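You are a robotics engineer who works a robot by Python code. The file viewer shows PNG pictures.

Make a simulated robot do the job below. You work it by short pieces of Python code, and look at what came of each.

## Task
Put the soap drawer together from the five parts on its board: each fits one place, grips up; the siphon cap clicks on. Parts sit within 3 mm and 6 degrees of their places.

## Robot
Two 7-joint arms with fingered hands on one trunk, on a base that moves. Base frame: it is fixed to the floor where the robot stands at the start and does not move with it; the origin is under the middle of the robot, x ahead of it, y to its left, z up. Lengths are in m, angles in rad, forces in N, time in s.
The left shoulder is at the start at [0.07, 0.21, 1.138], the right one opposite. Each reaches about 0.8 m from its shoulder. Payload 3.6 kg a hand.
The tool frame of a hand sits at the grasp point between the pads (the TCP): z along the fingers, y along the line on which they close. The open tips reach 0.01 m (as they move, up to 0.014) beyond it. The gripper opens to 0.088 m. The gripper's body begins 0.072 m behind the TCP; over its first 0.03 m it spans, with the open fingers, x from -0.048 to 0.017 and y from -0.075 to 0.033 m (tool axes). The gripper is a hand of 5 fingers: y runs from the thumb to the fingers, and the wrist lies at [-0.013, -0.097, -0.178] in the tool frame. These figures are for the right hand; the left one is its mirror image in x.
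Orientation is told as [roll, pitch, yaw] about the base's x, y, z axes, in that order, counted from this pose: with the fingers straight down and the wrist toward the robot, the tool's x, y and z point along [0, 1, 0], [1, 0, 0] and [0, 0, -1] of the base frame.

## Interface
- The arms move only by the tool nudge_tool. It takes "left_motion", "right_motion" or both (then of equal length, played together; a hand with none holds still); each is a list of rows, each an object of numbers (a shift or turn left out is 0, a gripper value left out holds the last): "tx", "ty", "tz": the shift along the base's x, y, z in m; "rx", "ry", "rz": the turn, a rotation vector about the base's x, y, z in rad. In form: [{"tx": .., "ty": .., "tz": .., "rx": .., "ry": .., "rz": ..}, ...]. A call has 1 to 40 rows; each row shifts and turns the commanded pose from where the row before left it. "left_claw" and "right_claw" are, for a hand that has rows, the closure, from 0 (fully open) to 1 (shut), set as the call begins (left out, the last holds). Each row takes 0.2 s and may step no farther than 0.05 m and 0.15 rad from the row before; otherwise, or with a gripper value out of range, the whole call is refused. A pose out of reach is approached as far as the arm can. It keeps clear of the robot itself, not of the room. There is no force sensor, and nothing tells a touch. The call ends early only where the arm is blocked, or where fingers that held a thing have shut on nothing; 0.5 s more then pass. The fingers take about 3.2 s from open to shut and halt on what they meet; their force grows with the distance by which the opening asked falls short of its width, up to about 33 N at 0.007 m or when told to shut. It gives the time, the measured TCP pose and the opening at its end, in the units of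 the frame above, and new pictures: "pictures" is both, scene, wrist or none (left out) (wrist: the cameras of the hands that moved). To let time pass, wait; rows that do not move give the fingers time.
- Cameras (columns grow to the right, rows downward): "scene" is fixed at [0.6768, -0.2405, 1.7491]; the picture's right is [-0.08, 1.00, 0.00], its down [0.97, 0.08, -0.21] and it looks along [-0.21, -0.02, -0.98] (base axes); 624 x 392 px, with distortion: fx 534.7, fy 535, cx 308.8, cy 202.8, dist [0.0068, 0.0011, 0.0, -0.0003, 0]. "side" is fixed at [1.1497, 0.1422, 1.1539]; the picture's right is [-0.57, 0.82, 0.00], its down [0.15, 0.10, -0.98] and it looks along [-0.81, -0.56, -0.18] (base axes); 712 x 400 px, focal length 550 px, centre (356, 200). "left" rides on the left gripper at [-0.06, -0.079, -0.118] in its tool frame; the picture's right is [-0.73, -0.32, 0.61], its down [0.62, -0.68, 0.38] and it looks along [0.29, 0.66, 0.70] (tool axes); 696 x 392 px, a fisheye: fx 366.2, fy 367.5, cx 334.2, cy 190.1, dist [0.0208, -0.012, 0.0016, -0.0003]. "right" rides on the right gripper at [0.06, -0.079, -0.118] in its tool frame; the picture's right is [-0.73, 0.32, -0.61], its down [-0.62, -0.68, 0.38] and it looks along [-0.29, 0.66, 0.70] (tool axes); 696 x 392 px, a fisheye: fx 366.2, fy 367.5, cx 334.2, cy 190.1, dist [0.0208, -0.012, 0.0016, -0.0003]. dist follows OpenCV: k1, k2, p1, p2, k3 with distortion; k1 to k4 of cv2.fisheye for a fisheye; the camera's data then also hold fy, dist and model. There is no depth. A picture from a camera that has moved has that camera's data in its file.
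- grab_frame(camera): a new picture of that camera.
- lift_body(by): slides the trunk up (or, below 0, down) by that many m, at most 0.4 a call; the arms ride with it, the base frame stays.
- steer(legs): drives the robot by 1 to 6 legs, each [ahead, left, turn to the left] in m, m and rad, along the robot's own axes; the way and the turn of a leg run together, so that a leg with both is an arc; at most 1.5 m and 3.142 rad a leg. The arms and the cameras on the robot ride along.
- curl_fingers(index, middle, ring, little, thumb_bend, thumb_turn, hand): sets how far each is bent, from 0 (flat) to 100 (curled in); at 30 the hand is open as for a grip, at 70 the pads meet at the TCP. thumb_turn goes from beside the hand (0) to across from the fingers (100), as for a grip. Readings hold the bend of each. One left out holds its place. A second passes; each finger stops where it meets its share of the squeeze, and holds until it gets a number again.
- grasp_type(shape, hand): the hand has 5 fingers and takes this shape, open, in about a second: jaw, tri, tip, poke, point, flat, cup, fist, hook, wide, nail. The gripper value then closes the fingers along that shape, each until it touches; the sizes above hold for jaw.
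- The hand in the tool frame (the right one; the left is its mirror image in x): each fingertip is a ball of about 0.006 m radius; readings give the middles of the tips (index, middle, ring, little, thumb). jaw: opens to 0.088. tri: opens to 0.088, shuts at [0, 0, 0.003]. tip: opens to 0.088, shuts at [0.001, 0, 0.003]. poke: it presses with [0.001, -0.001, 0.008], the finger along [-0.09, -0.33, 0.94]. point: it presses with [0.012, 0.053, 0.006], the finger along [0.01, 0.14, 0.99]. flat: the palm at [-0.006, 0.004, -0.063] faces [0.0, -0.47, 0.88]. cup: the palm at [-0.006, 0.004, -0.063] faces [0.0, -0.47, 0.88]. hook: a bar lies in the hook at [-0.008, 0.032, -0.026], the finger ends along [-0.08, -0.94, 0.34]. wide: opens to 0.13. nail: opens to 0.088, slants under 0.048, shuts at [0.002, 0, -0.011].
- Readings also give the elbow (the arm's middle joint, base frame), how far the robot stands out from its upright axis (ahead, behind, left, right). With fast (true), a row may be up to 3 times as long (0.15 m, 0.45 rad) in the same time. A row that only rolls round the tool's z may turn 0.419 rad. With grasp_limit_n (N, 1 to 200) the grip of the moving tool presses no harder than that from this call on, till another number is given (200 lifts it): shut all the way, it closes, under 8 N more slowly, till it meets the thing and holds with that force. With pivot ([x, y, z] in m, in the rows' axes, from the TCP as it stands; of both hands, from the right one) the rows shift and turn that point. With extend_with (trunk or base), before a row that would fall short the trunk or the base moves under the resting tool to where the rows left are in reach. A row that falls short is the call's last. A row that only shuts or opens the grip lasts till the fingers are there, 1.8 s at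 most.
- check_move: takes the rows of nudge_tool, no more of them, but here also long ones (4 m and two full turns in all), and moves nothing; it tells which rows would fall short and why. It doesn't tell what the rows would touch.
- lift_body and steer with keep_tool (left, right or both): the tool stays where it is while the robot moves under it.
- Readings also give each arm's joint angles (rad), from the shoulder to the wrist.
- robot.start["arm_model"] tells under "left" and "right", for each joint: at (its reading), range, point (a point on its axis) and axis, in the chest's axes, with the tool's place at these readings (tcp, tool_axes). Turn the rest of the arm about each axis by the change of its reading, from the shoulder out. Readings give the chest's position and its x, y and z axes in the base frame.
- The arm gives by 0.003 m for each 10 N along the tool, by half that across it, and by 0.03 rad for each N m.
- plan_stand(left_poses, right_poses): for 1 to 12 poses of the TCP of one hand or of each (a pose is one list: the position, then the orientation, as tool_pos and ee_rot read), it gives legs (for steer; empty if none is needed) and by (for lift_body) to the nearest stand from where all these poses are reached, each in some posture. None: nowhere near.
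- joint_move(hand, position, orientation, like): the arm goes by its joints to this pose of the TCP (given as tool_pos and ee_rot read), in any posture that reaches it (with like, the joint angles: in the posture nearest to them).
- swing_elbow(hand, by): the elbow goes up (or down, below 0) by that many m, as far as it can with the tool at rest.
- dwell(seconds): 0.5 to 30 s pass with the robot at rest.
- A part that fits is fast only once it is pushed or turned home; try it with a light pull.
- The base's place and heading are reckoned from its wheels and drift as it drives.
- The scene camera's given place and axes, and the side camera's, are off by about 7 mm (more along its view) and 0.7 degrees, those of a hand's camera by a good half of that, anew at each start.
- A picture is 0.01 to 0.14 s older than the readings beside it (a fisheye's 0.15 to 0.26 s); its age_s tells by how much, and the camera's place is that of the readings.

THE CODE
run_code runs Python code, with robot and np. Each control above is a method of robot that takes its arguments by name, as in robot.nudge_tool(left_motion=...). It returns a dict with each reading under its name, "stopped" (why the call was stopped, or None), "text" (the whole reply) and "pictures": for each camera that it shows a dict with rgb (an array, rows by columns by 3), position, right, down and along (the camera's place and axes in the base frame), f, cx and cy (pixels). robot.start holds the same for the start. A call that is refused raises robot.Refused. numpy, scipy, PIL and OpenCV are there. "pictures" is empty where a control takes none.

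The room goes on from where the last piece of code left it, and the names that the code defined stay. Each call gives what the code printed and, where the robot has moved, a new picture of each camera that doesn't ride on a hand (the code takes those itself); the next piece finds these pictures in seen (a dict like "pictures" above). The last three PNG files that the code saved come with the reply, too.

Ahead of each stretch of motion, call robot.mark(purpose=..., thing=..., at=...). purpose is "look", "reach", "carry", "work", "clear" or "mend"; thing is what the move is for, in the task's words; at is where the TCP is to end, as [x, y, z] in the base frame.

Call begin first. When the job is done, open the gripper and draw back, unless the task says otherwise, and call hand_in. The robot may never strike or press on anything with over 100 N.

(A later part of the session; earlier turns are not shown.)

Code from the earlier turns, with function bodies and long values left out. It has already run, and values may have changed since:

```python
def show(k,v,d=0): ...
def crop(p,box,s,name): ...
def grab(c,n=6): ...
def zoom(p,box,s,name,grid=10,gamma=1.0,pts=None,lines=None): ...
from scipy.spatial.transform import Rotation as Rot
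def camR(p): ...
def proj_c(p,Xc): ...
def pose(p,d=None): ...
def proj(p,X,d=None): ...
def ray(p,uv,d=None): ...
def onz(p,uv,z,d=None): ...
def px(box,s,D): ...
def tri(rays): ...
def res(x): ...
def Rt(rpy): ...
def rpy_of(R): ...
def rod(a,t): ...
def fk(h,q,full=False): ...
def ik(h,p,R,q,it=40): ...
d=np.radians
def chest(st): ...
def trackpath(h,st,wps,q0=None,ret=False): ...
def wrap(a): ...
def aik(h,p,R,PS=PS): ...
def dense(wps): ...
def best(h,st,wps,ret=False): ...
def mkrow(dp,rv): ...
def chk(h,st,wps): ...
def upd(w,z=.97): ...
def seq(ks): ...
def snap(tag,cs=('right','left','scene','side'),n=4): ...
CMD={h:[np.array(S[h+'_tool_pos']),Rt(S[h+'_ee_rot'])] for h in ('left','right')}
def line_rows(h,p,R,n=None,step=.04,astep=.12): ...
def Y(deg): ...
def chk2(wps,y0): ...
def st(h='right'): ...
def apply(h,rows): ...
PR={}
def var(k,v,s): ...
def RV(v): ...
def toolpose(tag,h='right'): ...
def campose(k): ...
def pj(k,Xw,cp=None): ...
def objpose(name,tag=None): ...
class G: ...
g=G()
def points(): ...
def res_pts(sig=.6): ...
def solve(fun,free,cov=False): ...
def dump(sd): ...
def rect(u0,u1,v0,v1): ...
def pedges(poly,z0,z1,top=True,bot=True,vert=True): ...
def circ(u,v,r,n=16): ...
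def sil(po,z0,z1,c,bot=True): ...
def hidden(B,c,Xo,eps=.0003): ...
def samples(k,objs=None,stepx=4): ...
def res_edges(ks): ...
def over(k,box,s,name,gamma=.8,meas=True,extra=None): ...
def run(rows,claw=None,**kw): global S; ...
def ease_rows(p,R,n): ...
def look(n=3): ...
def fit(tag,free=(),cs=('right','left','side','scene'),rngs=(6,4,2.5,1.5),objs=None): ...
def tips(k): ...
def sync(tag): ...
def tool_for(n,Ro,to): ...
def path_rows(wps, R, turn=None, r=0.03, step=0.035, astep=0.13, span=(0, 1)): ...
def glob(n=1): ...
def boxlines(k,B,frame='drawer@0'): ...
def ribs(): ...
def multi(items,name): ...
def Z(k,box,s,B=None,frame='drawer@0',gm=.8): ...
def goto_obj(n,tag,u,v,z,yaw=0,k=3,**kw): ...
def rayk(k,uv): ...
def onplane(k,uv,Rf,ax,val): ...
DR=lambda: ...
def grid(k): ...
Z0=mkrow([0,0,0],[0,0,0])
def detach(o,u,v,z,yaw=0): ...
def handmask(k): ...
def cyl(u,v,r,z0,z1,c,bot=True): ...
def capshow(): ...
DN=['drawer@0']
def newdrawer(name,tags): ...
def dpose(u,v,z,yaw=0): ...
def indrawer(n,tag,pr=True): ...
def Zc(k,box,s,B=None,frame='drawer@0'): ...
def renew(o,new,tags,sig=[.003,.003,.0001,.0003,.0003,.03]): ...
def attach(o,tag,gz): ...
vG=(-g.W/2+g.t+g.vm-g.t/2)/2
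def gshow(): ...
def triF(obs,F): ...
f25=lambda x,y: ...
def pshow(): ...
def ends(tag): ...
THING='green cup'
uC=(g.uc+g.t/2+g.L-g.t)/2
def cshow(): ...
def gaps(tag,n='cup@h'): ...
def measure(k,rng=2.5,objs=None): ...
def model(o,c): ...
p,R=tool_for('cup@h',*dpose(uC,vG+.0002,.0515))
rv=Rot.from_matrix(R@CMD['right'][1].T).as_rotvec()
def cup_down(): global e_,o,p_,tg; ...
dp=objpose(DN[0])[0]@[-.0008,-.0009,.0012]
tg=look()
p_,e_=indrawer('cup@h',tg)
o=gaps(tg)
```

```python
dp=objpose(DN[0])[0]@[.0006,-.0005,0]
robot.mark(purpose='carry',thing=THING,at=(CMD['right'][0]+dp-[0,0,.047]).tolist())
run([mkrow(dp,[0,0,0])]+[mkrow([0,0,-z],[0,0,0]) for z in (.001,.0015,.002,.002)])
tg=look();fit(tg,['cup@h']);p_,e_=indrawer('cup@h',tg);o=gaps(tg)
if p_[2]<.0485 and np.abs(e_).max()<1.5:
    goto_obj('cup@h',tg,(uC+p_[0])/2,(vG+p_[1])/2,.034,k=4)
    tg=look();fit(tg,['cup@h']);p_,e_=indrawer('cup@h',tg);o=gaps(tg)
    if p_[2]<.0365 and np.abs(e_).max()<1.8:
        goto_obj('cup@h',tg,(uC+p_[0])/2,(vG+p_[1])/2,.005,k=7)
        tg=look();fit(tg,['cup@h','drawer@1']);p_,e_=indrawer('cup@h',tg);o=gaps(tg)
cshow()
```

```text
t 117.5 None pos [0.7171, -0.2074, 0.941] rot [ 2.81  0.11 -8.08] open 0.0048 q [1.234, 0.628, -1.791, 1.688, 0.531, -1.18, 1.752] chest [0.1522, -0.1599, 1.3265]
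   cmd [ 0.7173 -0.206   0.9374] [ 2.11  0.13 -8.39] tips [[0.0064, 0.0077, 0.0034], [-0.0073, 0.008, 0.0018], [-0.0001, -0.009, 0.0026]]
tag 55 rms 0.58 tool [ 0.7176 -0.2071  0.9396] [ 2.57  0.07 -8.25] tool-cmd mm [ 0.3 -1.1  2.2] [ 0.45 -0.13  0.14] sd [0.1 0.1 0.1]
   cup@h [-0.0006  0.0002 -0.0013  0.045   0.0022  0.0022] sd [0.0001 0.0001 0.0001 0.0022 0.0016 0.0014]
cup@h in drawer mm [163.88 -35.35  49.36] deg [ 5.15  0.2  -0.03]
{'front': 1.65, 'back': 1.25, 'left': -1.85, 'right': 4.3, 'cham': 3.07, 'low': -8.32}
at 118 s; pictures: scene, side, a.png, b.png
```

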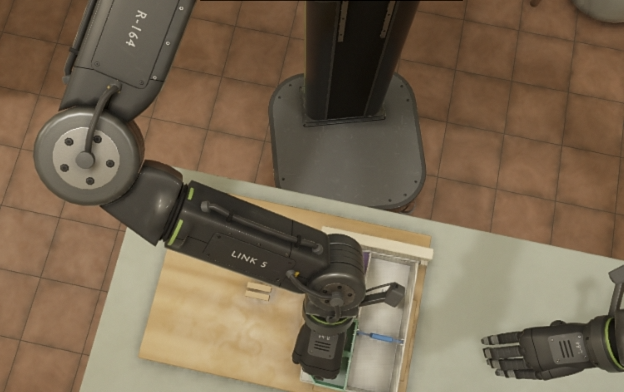

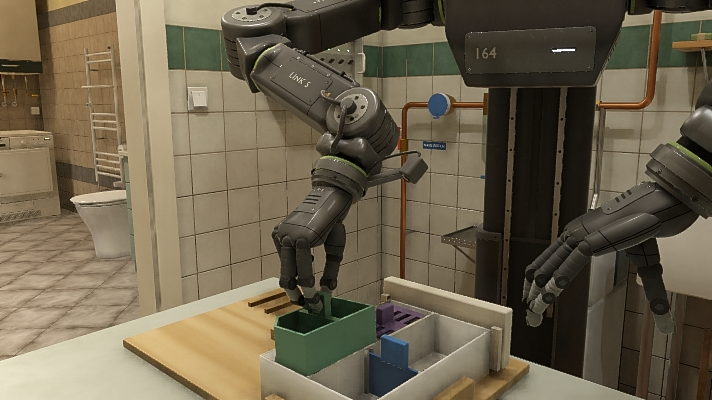

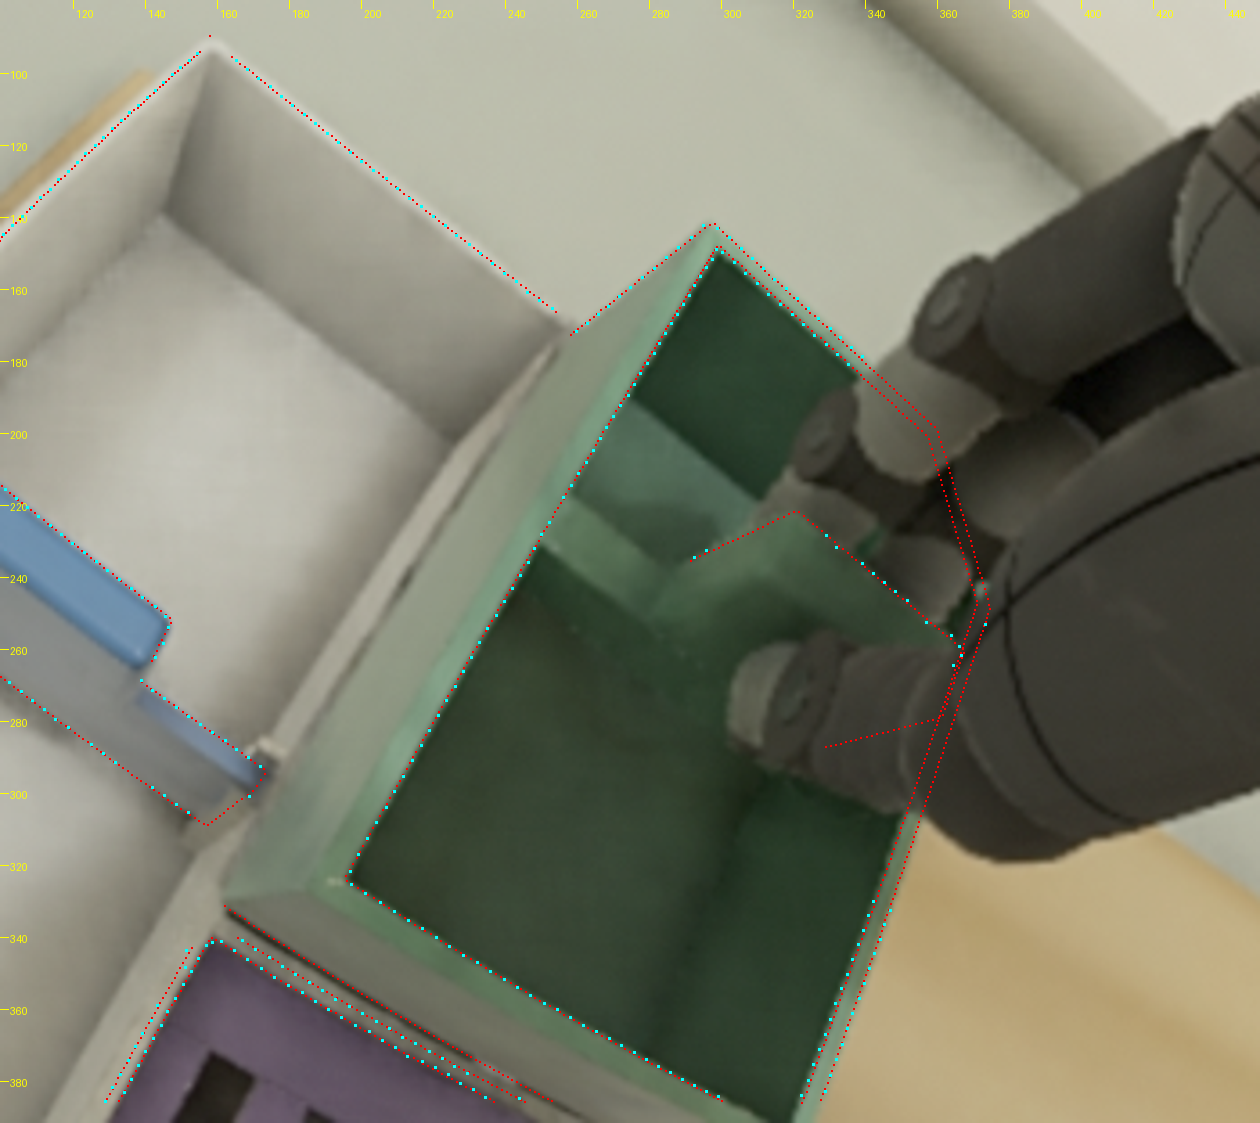

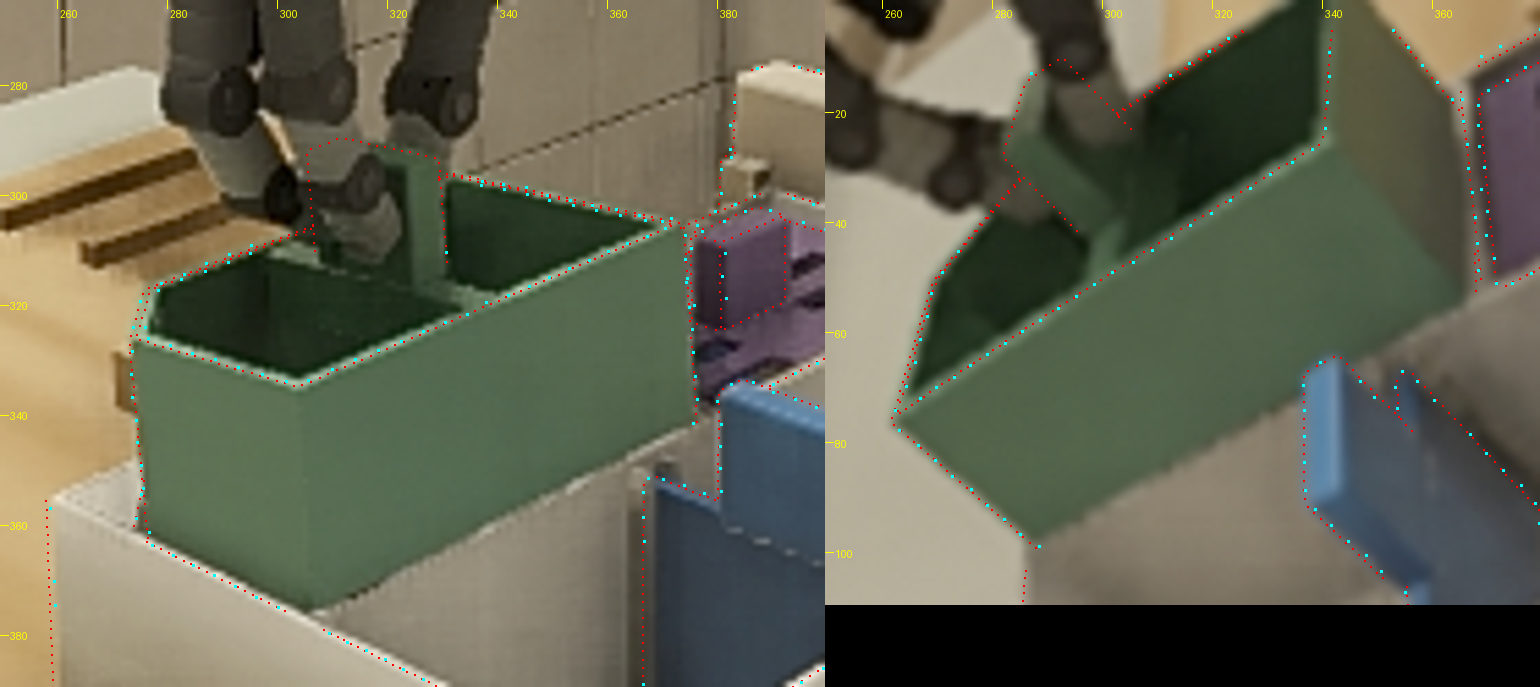

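```python
def cup_pose(u,v,z,roll):
    Ro,to=dpose(u,v,z);return tool_for('cup@h',Ro@RV([d(roll),0,0]),to)
p,R=cup_pose(uC,-.0389,.0508,4.6);dp=p-CMD['right'][0];rv=Rot.from_matrix(R@CMD['right'][1].T).as_rotvec();print(dp*1e3,np.degrees(rv))
robot.mark(purpose='mend',thing=THING,at=p.tolist())
run([mkrow(dp*[0,0,.7],rv*0),mkrow(dp*[.3,.3,.3],rv*.3),mkrow(dp*[.7,.7,0],rv*.7),Z0,Z0])
tg=look();fit(tg,['cup@h']);p_,e_=indrawer('cup@h',tg);o=gaps(tg);cshow()
```

```text
[-0.5243 -4.0103  3.6986] [-0.1204 -0.2466  0.1738]
t 118.8 None pos [0.7151, -0.212, 0.9426] rot [ 2.23  0.23 -8.08] open 0.0048 q [1.25, 0.639, -1.812, 1.702, 0.536, -1.18, 1.759] chest [0.1525, -0.1586, 1.3275]
   cmd [ 0.7168 -0.21    0.9411] [ 2.02 -0.13 -8.22] tips [[0.0064, 0.0077, 0.0034], [-0.0073, 0.008, 0.0018], [0.0004, -0.0091, 0.003]]
tag 56 rms 0.63 tool [ 0.7162 -0.2109  0.9406] [ 2.09  0.02 -8.07] tool-cmd mm [-0.6 -0.9 -0.5] [0.09 0.14 0.15] sd [0.1 0.1 0.1]
   cup@h [-0.0006  0.0004 -0.0018  0.0748  0.0032  0.0004] sd [0.0001 0.0001 0.0001 0.0021 0.0016 0.0015]
cup@h in drawer mm [163.05 -37.84  49.99] deg [6.37 0.21 0.05]
{'front': 0.82, 'back': 2.11, 'left': 0.69, 'right': 1.85, 'cham': 1.96, 'low': -8.39}
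at 119 s; pictures: scene, side, a.png, b.png
```

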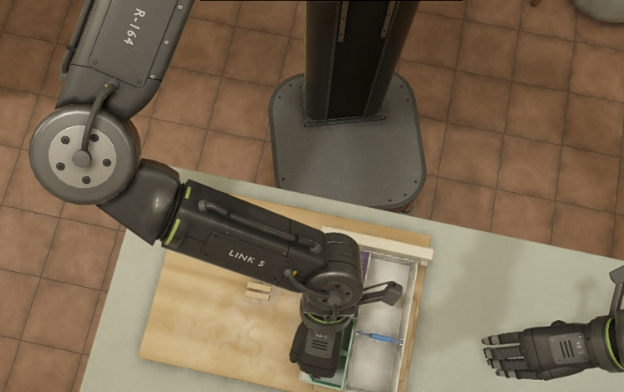

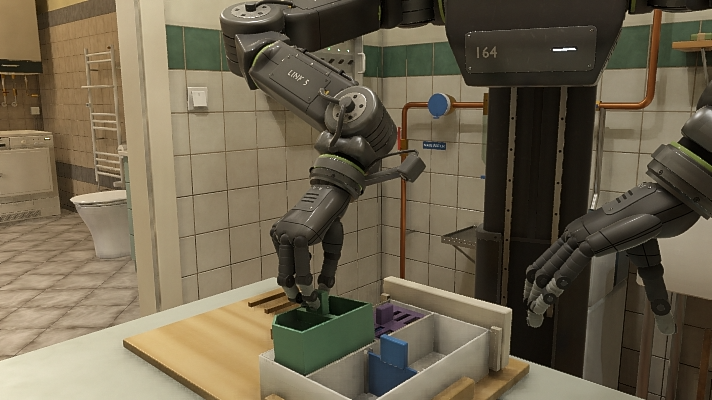

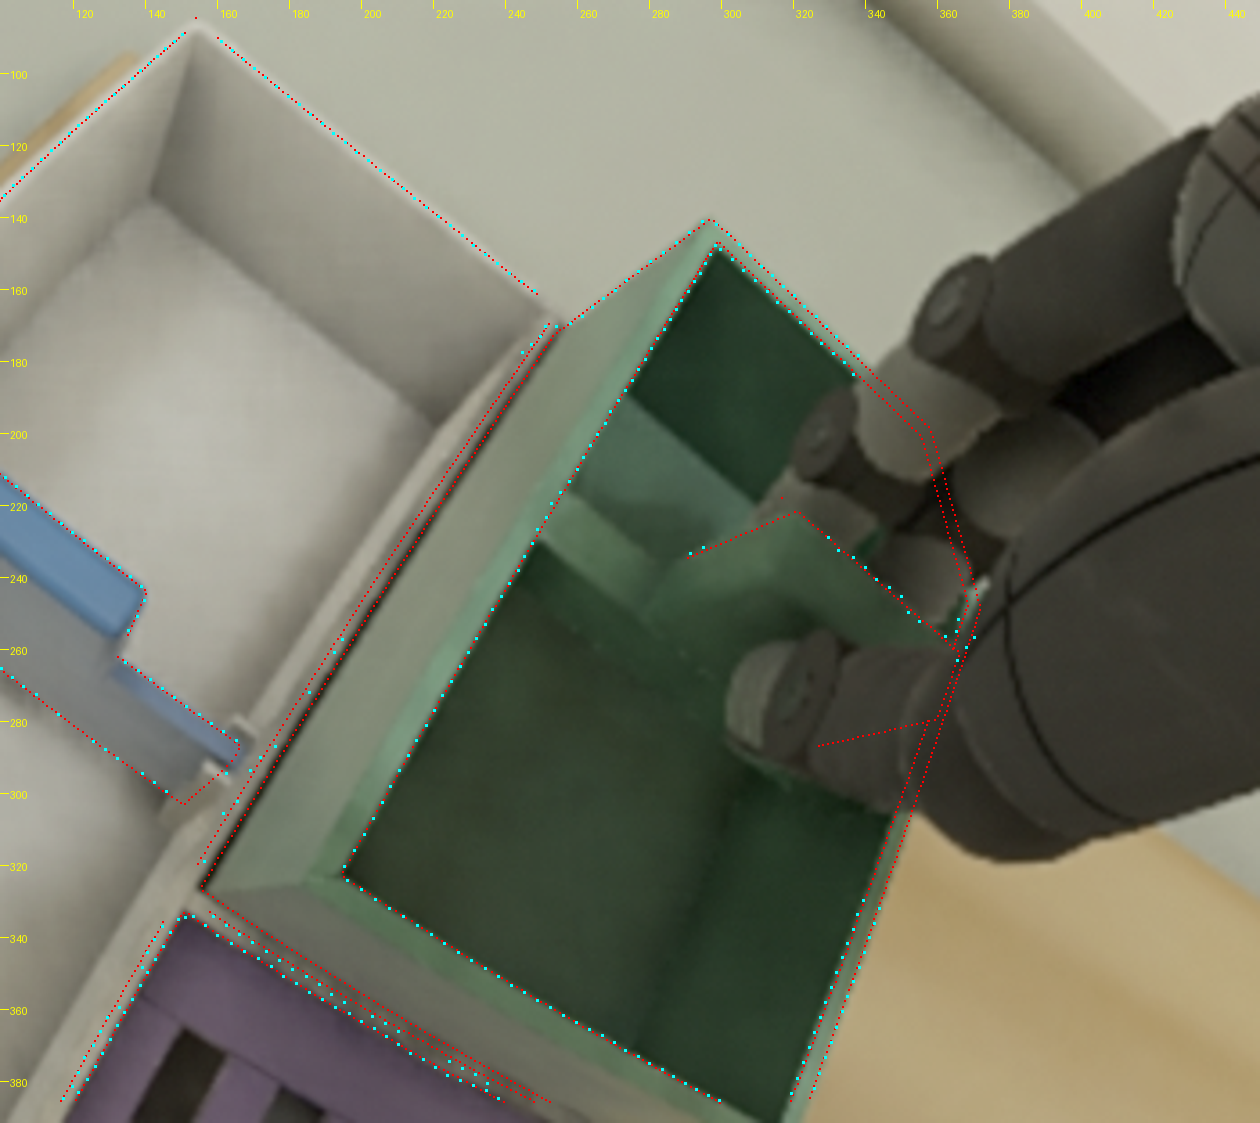

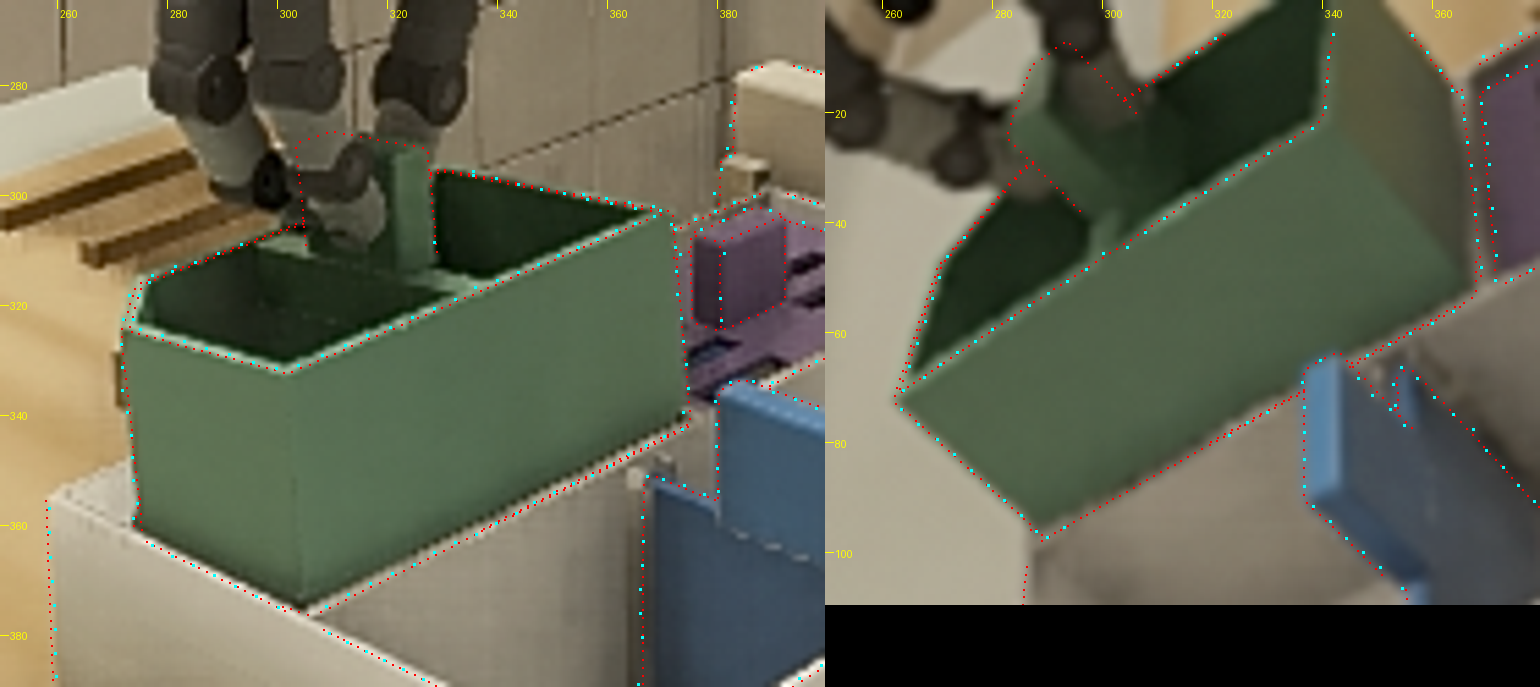

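```python
rows=[];pp,Rp=[x.copy() for x in CMD['right']]
for v,z,r_ in [(-.0387,.0495,5.2),(-.0391,.0484,3.7),(-.0393,.047,2.1),(-.0392,.045,.8),(-.0389,.0425,0),(-.0387,.0405,0)]:
    p,R=cup_pose(uC,v,z,r_);rows.append(mkrow(p-pp,Rot.from_matrix(R@Rp.T).as_rotvec()));pp,Rp=p,R
robot.mark(purpose='mend',thing=THING,at=p.tolist())
run(rows)
tg=look();fit(tg,['cup@h']);p_,e_=indrawer('cup@h',tg);o=gaps(tg);cshow()
```

```text
t 120.3 None pos [0.7166, -0.2054, 0.9336] rot [-3.78 -0.17 -8.08] open 0.0048 q [1.251, 0.557, -1.829, 1.634, 0.557, -1.264, 1.716] chest [0.1525, -0.1586, 1.3275]
   cmd [ 0.7174 -0.2053  0.9315] [-4.28 -0.2  -8.1 ] tips [[0.0064, 0.0077, 0.0034], [-0.0073, 0.008, 0.0018], [0.0004, -0.0091, 0.003]]
tag 57 rms 0.69 tool [ 0.7174 -0.206   0.9331] [-3.88 -0.15 -8.  ] tool-cmd mm [ 0.  -0.7  1.7] [ 0.41 -0.01  0.1 ] sd [0.1 0.1 0.1]
   cup@h [-0.0005  0.0003 -0.0021  0.0785  0.0029 -0.0006] sd [0.0001 0.0001 0.0001 0.0022 0.0017 0.0015]
cup@h in drawer mm [163.87 -38.8   41.87] deg [0.62 0.03 0.04]
{'front': 1.64, 'back': 1.29, 'left': 1.46, 'right': 0.7, 'cham': 0.61, 'low': -13.13}
at 120 s; pictures: scene, side, a.png, b.png
```

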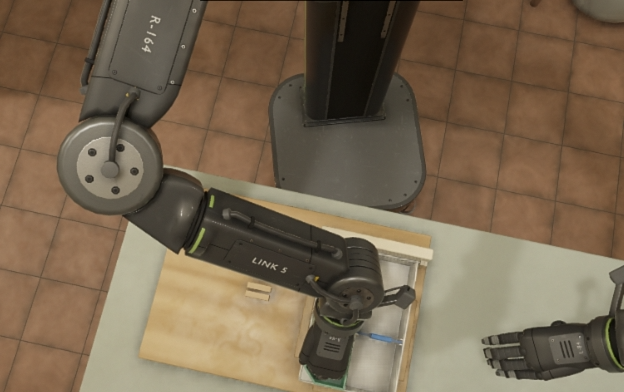

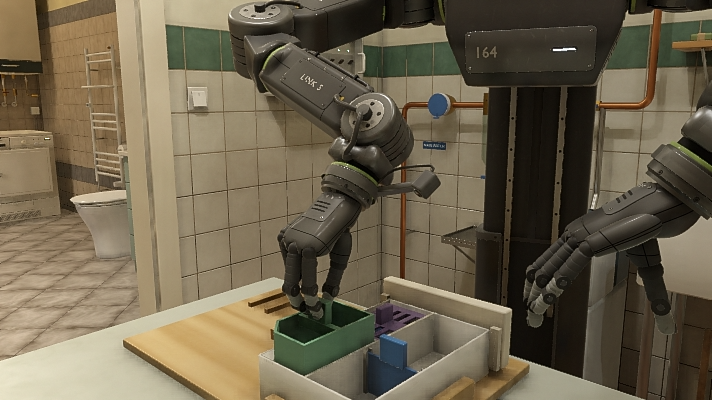

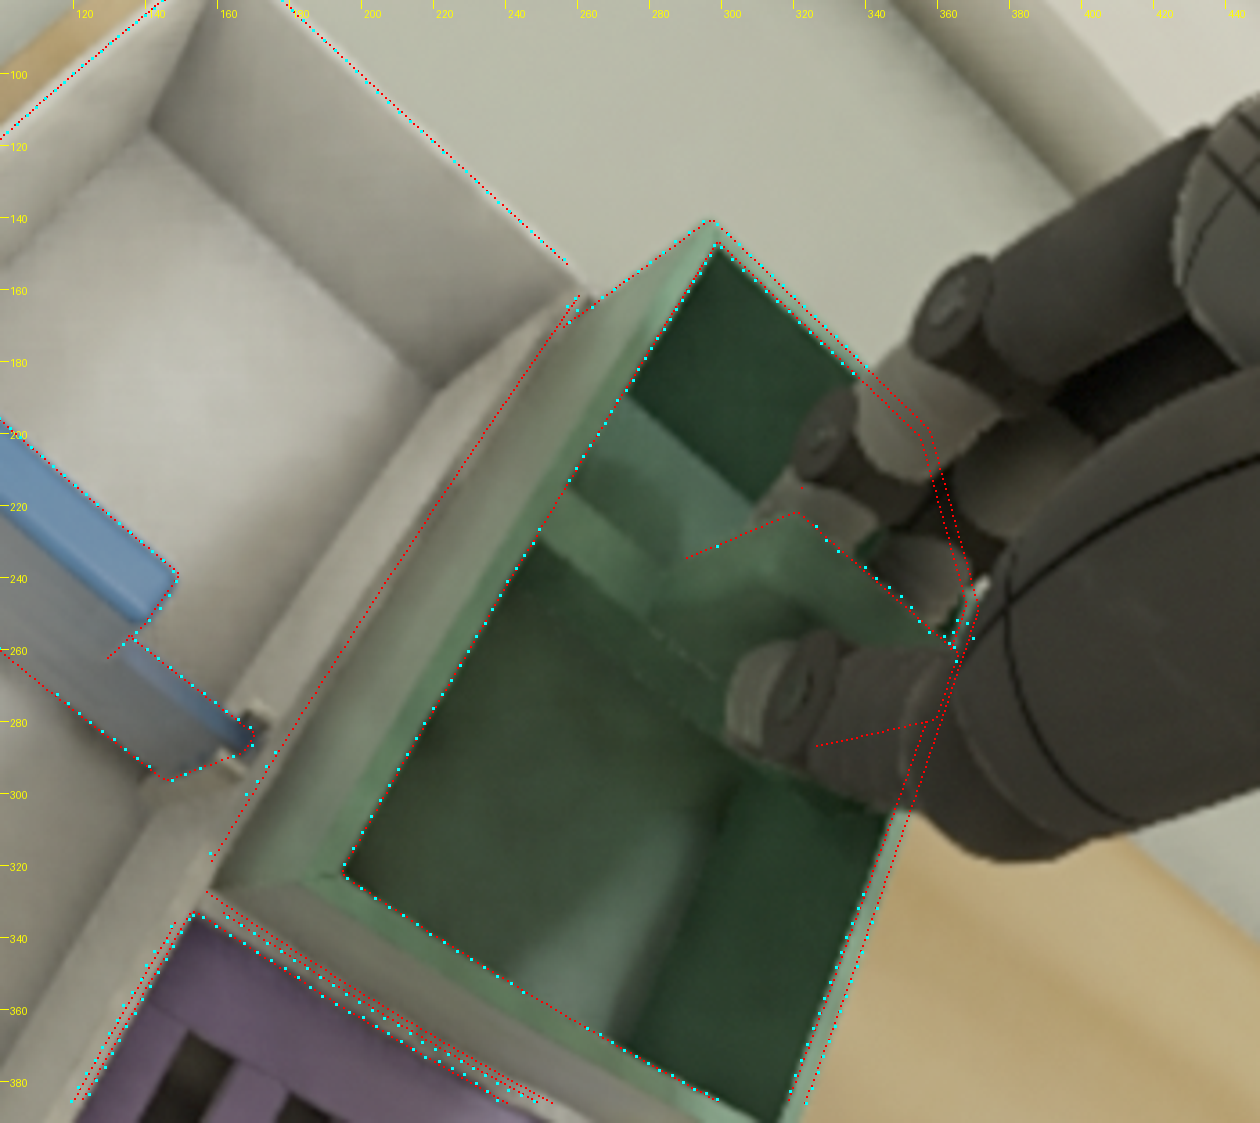

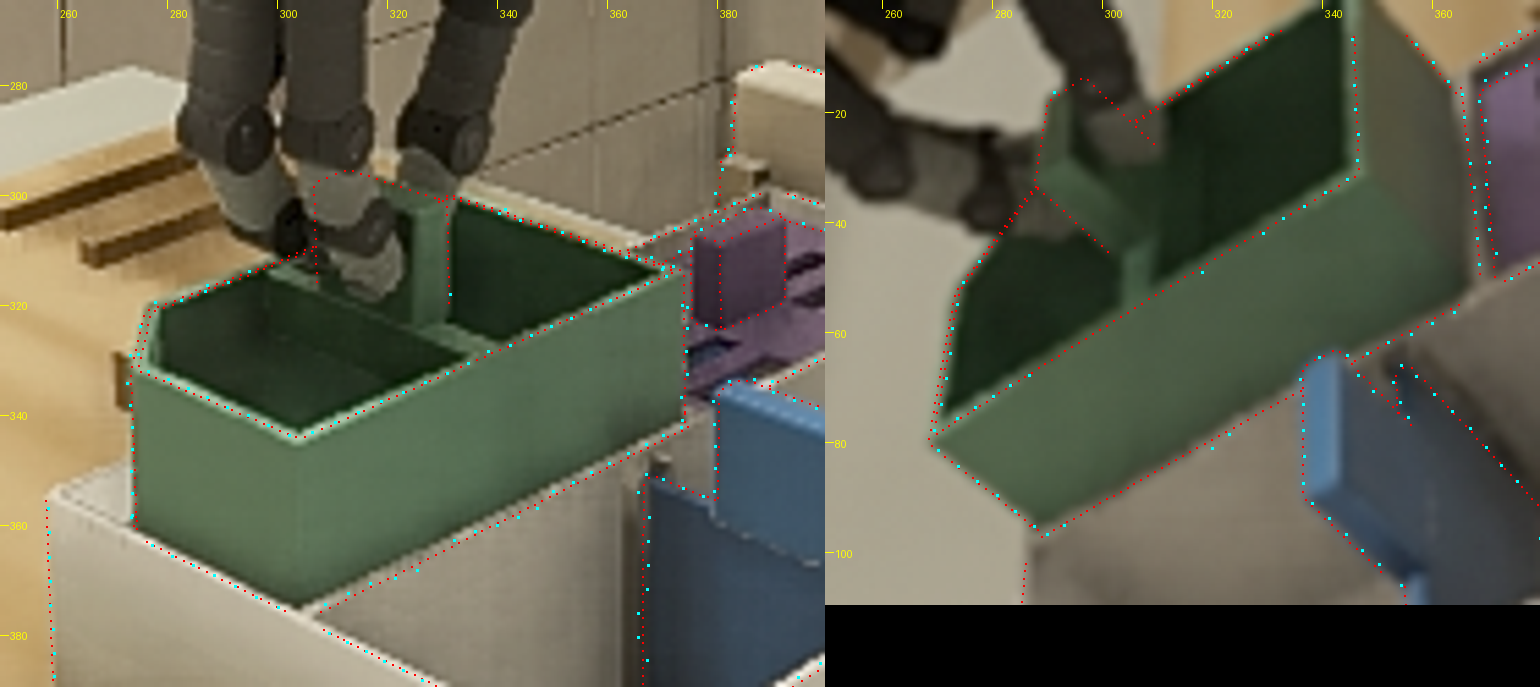

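```python
print(tg, uC, vG)
p_,e_=indrawer('cup@h',tg)
print(p_,e_, CMD['right'])
```

```text
57 0.16368346389684937 -0.038423115271161545
cup@h in drawer mm [163.87 -38.8   41.87] deg [0.62 0.03 0.04]
[ 0.1639 -0.0388  0.0419] [0.6184 0.026  0.0388] [array([ 0.7174, -0.2053,  0.9315]), array([[ 0.1408,  0.99  , -0.0071],
       [ 0.9872, -0.1409, -0.0744],
       [-0.0746,  0.0035, -0.9972]])]
at 120 s; pictures: none, as the robot has not moved
```

```python
goto_obj('cup@h',tg,(uC+p_[0])/2,(vG+p_[1])/2,.005,k=8)
tg=look();fit(tg,['cup@h','drawer@1']);p_,e_=indrawer('cup@h',tg)
cshow()
```

```text
move mm [  0.    0.8 -36.9] [-0.62  0.06 -0.04]
t 122.2 None pos [0.7169, -0.2052, 0.8968] rot [-4.7  -0.29 -8.02] open 0.0048 q [1.178, 0.506, -1.84, 1.525, 0.503, -1.215, 1.728] chest [0.1522, -0.1588, 1.3276]
   cmd [ 0.7174 -0.2052  0.8963] [-4.5  -0.17 -8.04] tips [[0.0064, 0.0077, 0.0034], [-0.0073, 0.008, 0.0018], [0.0004, -0.0091, 0.003]]
tag 58 rms 0.68 tool [ 0.717  -0.2045  0.8965] [-4.6  -0.26 -8.21] tool-cmd mm [-0.5  0.6  0.2] [-0.12 -0.07 -0.17] sd [0.1 0.  0.1]
   cup@h [-0.0006  0.0017 -0.0017  0.0269  0.005  -0.0037] sd [0.0001 0.0001 0.0001 0.0033 0.0021 0.002 ]
   drawer@1 [ 0.5603 -0.1431  0.0001 -0.0002 -0.0003 -0.1458] sd [0.0001 0.0001 0.0001 0.0003 0.0003 0.001 ]
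cup@h in drawer mm [163.31 -39.48   5.53] deg [-3.05  0.03 -0.09]
at 122 s; pictures: scene, side, a.png, b.png
```

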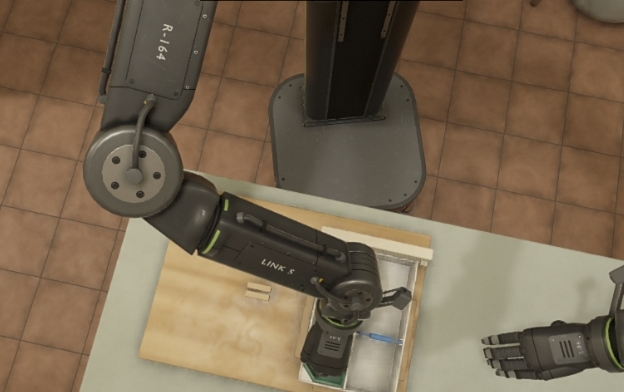

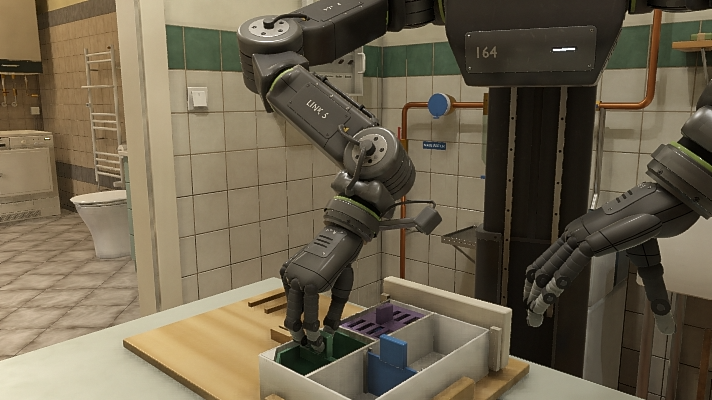

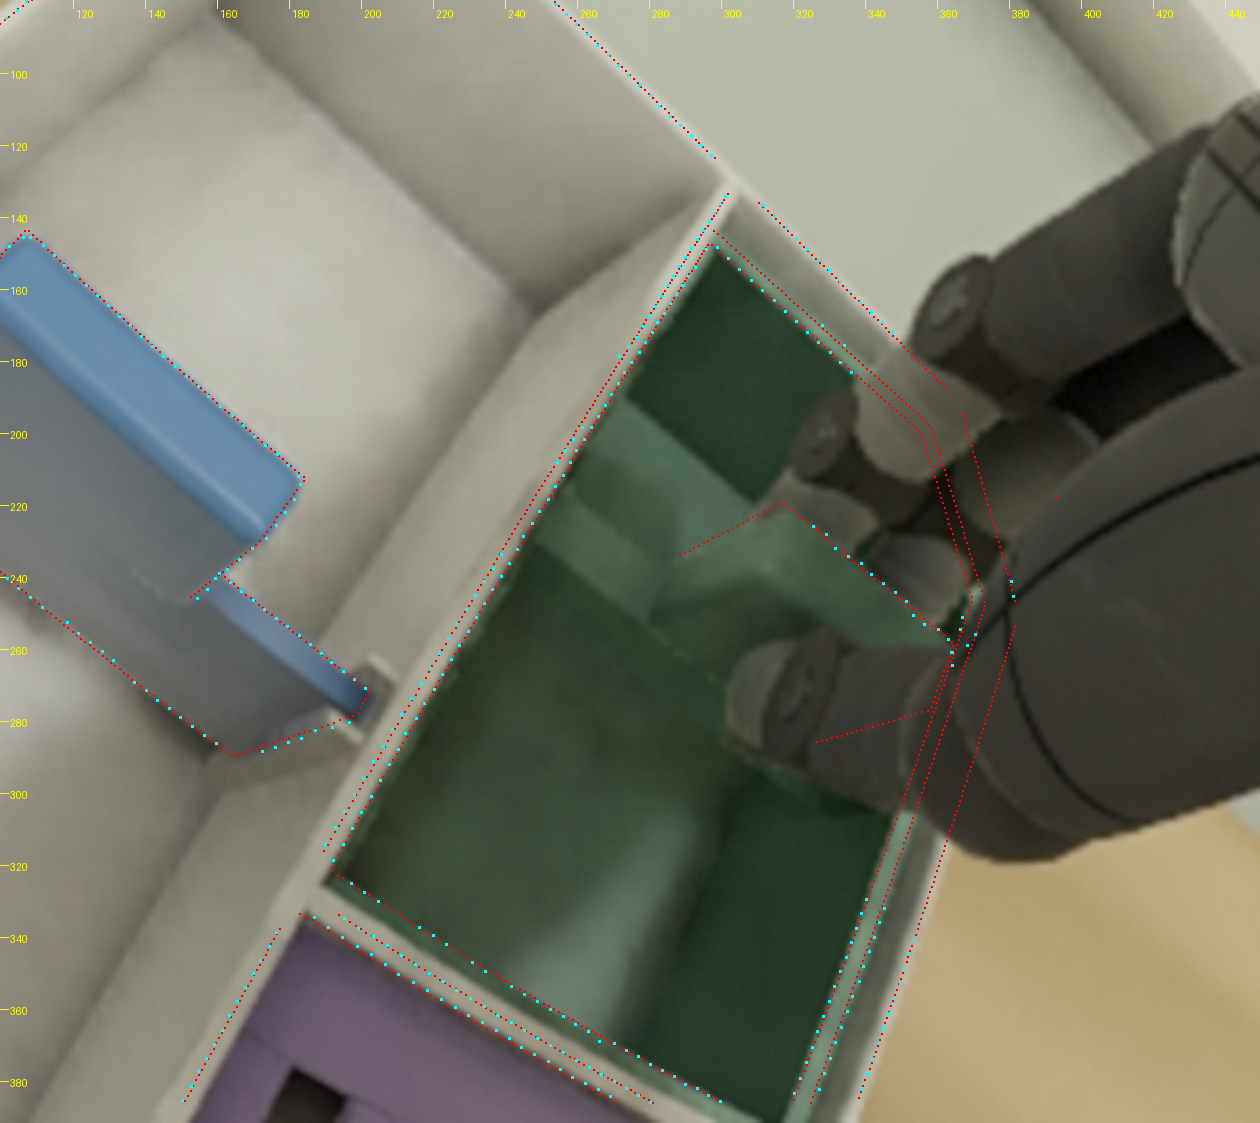

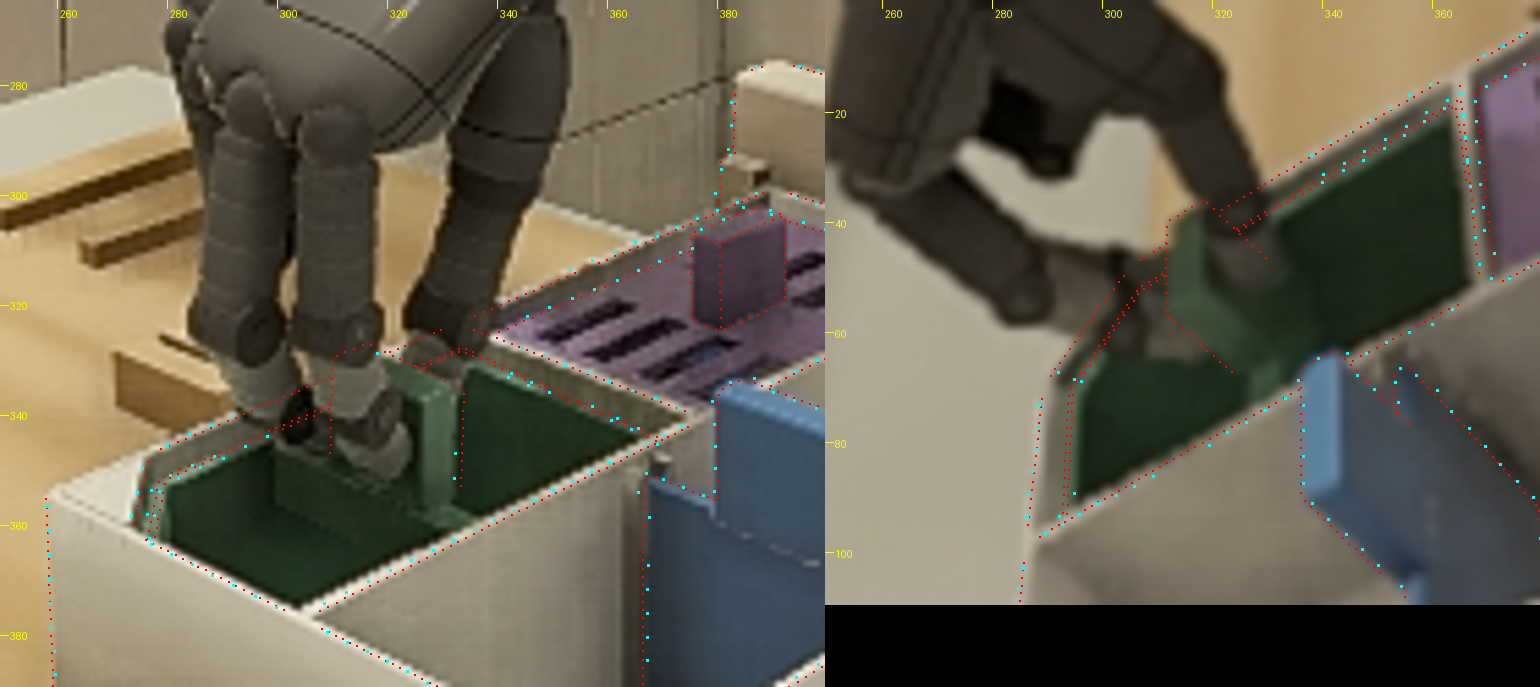

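```python
pc=CMD['right'][0].copy()
up=[pc[0]-.005,pc[1],.975]
robot.mark(purpose='clear',thing='green cup',at=up)
run([Z0],claw=.68)
detach('cup',uC,vG,.0045)
run(path_rows([[pc[0],pc[1],.94],up],CMD['right'][1]))
tg=look();fit(tg,['cup@p','div@p','grate@p','pan@p','drawer@1'])
for n in ['cup@p','div@p','grate@p','pan@p']: indrawer(n,tg)
cshow()
```

```text
t 124.1 None pos [0.7165, -0.2048, 0.8969] rot [-4.81 -0.29 -8.02] open 0.0269 q [1.178, 0.504, -1.841, 1.524, 0.503, -1.216, 1.726] chest [0.1524, -0.1587, 1.3275]
   cmd [ 0.7174 -0.2052  0.8963] [-4.5  -0.17 -8.04] tips [[0.0073, 0.02, 0.0019], [-0.0076, 0.0201, 0.0038], [0.0, -0.0208, 0.0033]]
t 125.8 None pos [0.7125, -0.2066, 0.974] rot [-4.81 -0.29 -8.02] open 0.0269 q [1.401, 0.569, -1.913, 1.733, 0.661, -1.309, 1.749] chest [0.1524, -0.1589, 1.3277]
   cmd [ 0.7124 -0.2052  0.975 ] [-4.5  -0.17 -8.04] tips [[0.0073, 0.02, 0.0019], [-0.0076, 0.0201, 0.0038], [0.0, -0.0208, 0.0033]]
tag 59 rms 0.63 tool [ 0.7125 -0.2069  0.9724] [-4.97 -0.41 -8.09] tool-cmd mm [ 0.  -1.7 -2.6] [-0.5  -0.17 -0.05] sd [0.2 0.2 0.2]
   cup@p [ 0.7162 -0.2027  0.0042  0.0266  0.0101 -0.1388] sd [0.0002 0.0002 0.0001 0.0042 0.0023 0.003 ]
   div@p [ 0.6943 -0.1278  0.0051  0.0128 -0.0119 -0.1414] sd [0.0002 0.0002 0.0001 0.0032 0.0023 0.0025]
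   grate@p [ 0.6104 -0.1906  0.0479  0.0317 -0.0117 -0.1434] sd [0.0002 0.0002 0.0002 0.0079 0.0055 0.0042]
   pan@p [ 0.5521 -0.1416  0.0117  0.0002 -0.0395 -0.134 ] sd [0.0003 0.0002 0.0002 0.0027 0.0037 0.0032]
   drawer@1 [ 0.5602 -0.1442  0.     -0.0001 -0.0002 -0.1452] sd [0.0001 0.0002 0.0001 0.0003 0.0003 0.0012]
cup@p in drawer mm [162.82 -35.25   4.14] deg [1.53 0.59 0.37]
div@p in drawer mm [130.35  35.73   5.06] deg [ 0.74 -0.67  0.21]
grate@p in drawer mm [ 56.43 -38.62  47.9 ] deg [ 1.82 -0.66  0.09]
pan@p in drawer mm [-8.31  1.48 11.66] deg [ 0.02 -2.25  0.64]
at 126 s; pictures: scene, side, a.png, b.png
```

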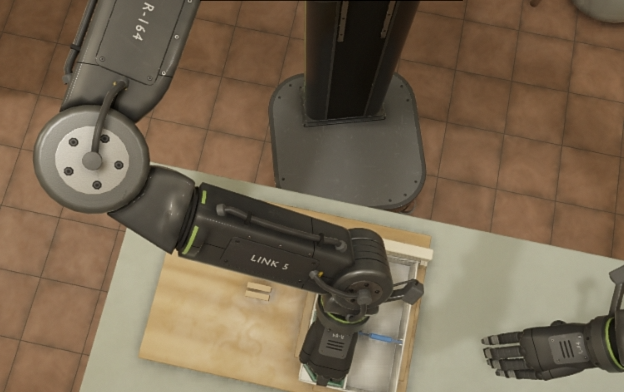

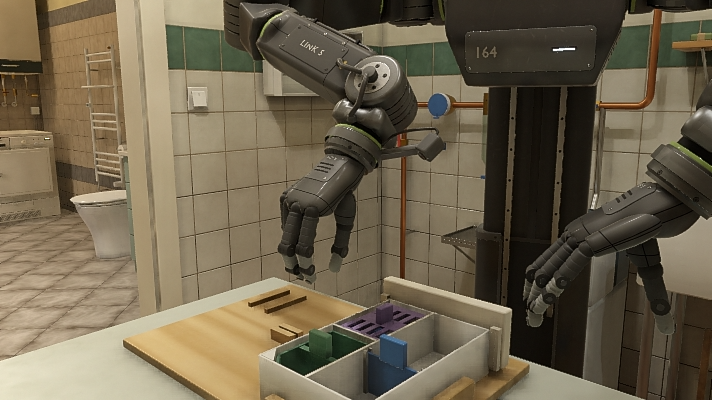

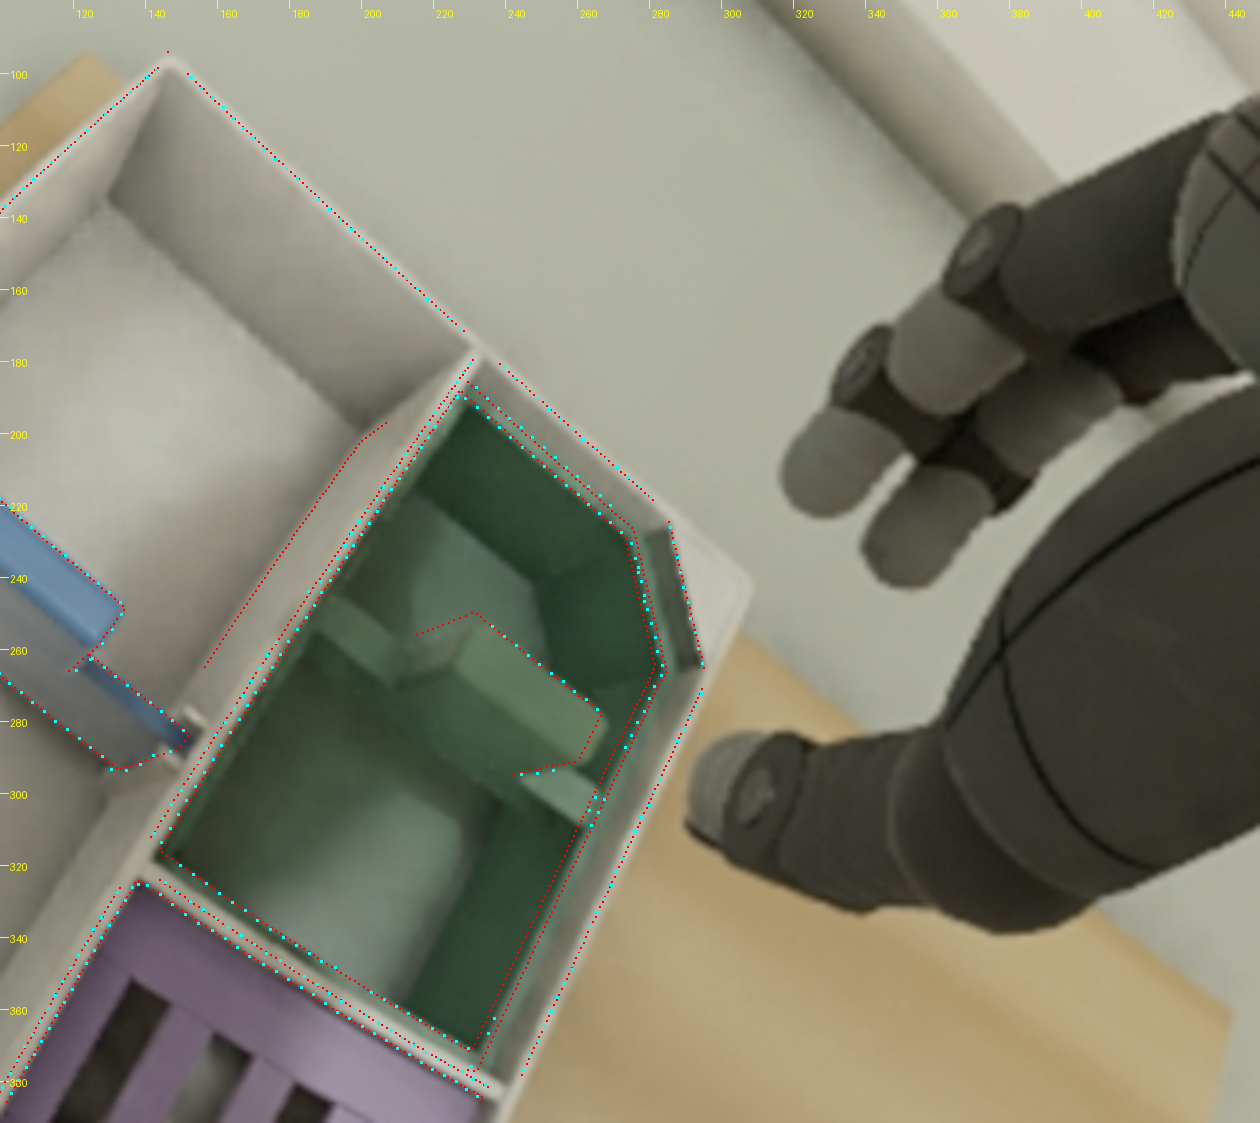

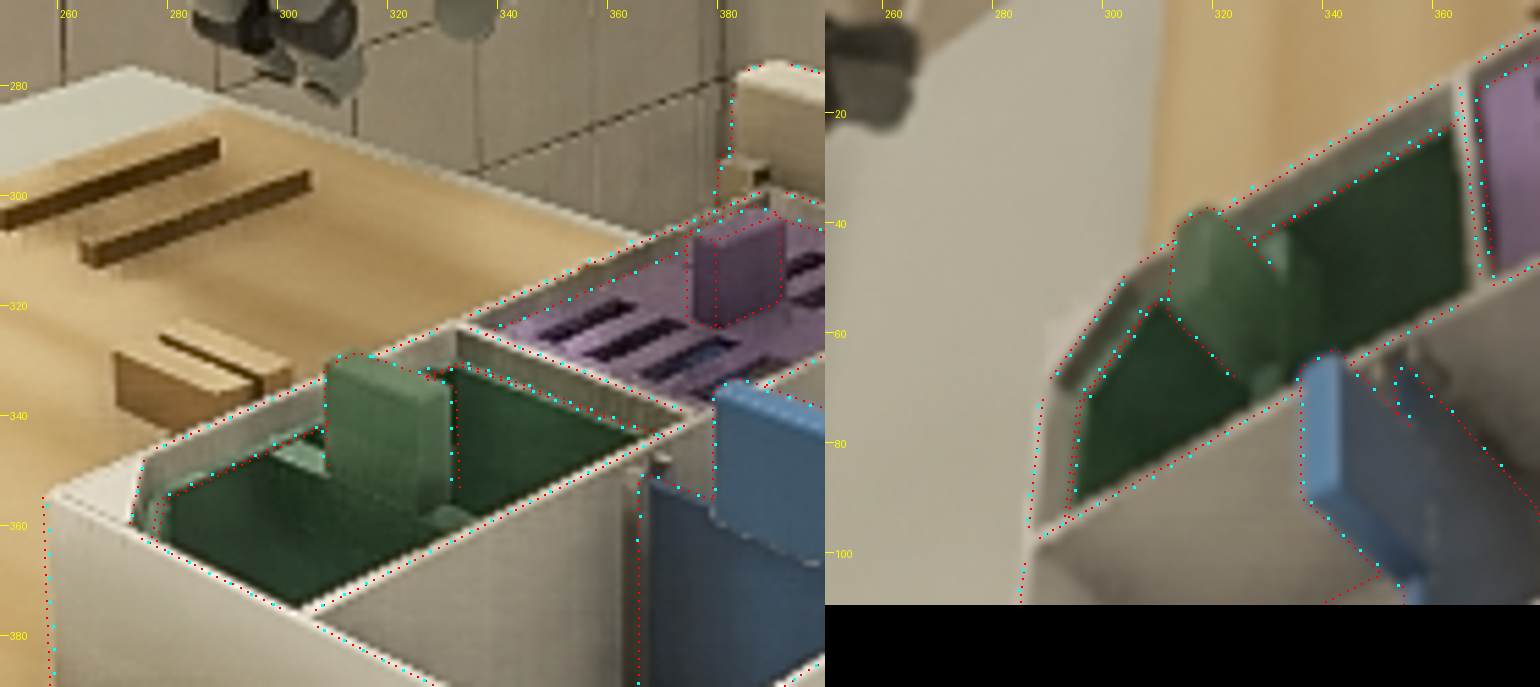

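```python
try:
    print({k:(round(v,4) if isinstance(v,float) else v) for k,v in vars(g).items()})
except Exception as ex: print(ex, type(g))
print({k:np.round(v,4).tolist() for k,v in PR.items() if np.size(v)==1})
```

```text
{}
{'W': [0.149], 'L': [0.219], 'vm': [-0.0035], 'uc': [0.1095], 'ch': [0.0207], 'fl': [0.082], 'zf': [-0.0506], 'pu': [0.0695], 'pv': [-0.0383], 'pz': [-0.0187], 'ru': [0.1294], 'rg': [0.0074], 'rd': [0.004], 'rz': [-0.0011], 'Iu': [0.1594], 'IIu': [0.0593], 'IIv': [0.0351], 'lu': [0.1], 'lz': [-0.0086], 't': [0.0023], 'pr': [0.0039], 'cl': [0.1031], 'cw': [0.0654], 'chh': [0.0437], 'cc': [0.0195], 'ctz': [0.0669], 'ctl': [0.0271], 'ctt': [0.0093], 'gl': [0.1035], 'gw': [0.0654], 'gtz': [0.0229], 'gtl': [0.0224], 'gtt': [0.0082], 'dw': [0.0716], 'dh': [0.0455], 'dtz': [0.071], 'dtl': [0.0306], 'dtt': [0.007], 'dt': [0.0029], 'kr': [0.0095], 'kh': [0.0373], 'pw': [0.1788], 'pt': [0.0172], 'ph': [0.0678], 'gh': [0.0027], 'zb': [0.8321], 'H': [0.0546], 'ct': [0.0024]}
at 126 s; pictures: none, as the robot has not moved
```

```python
end=[.62,-.42,1.02]
rows=path_rows([end],Y(0))
print(len(rows), robot.check_move(right_motion=rows)['text'][:400])
zoom(robot.grab_frame(camera='right')['pictures']['right'],(20,80,340,392),3.5,'c.png',grid=0,gamma=.8)
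```

```text
9 every row is in reach
right fingertips at the last pose, as now bent (base frame): [[0.64, -0.414, 1.016], [0.64, -0.429, 1.015], [0.614, -0.442, 1.066], [0.613, -0.452, 1.071], [0.599, -0.421, 1.016]]
at 126 s; pictures: scene, side, c.png
```

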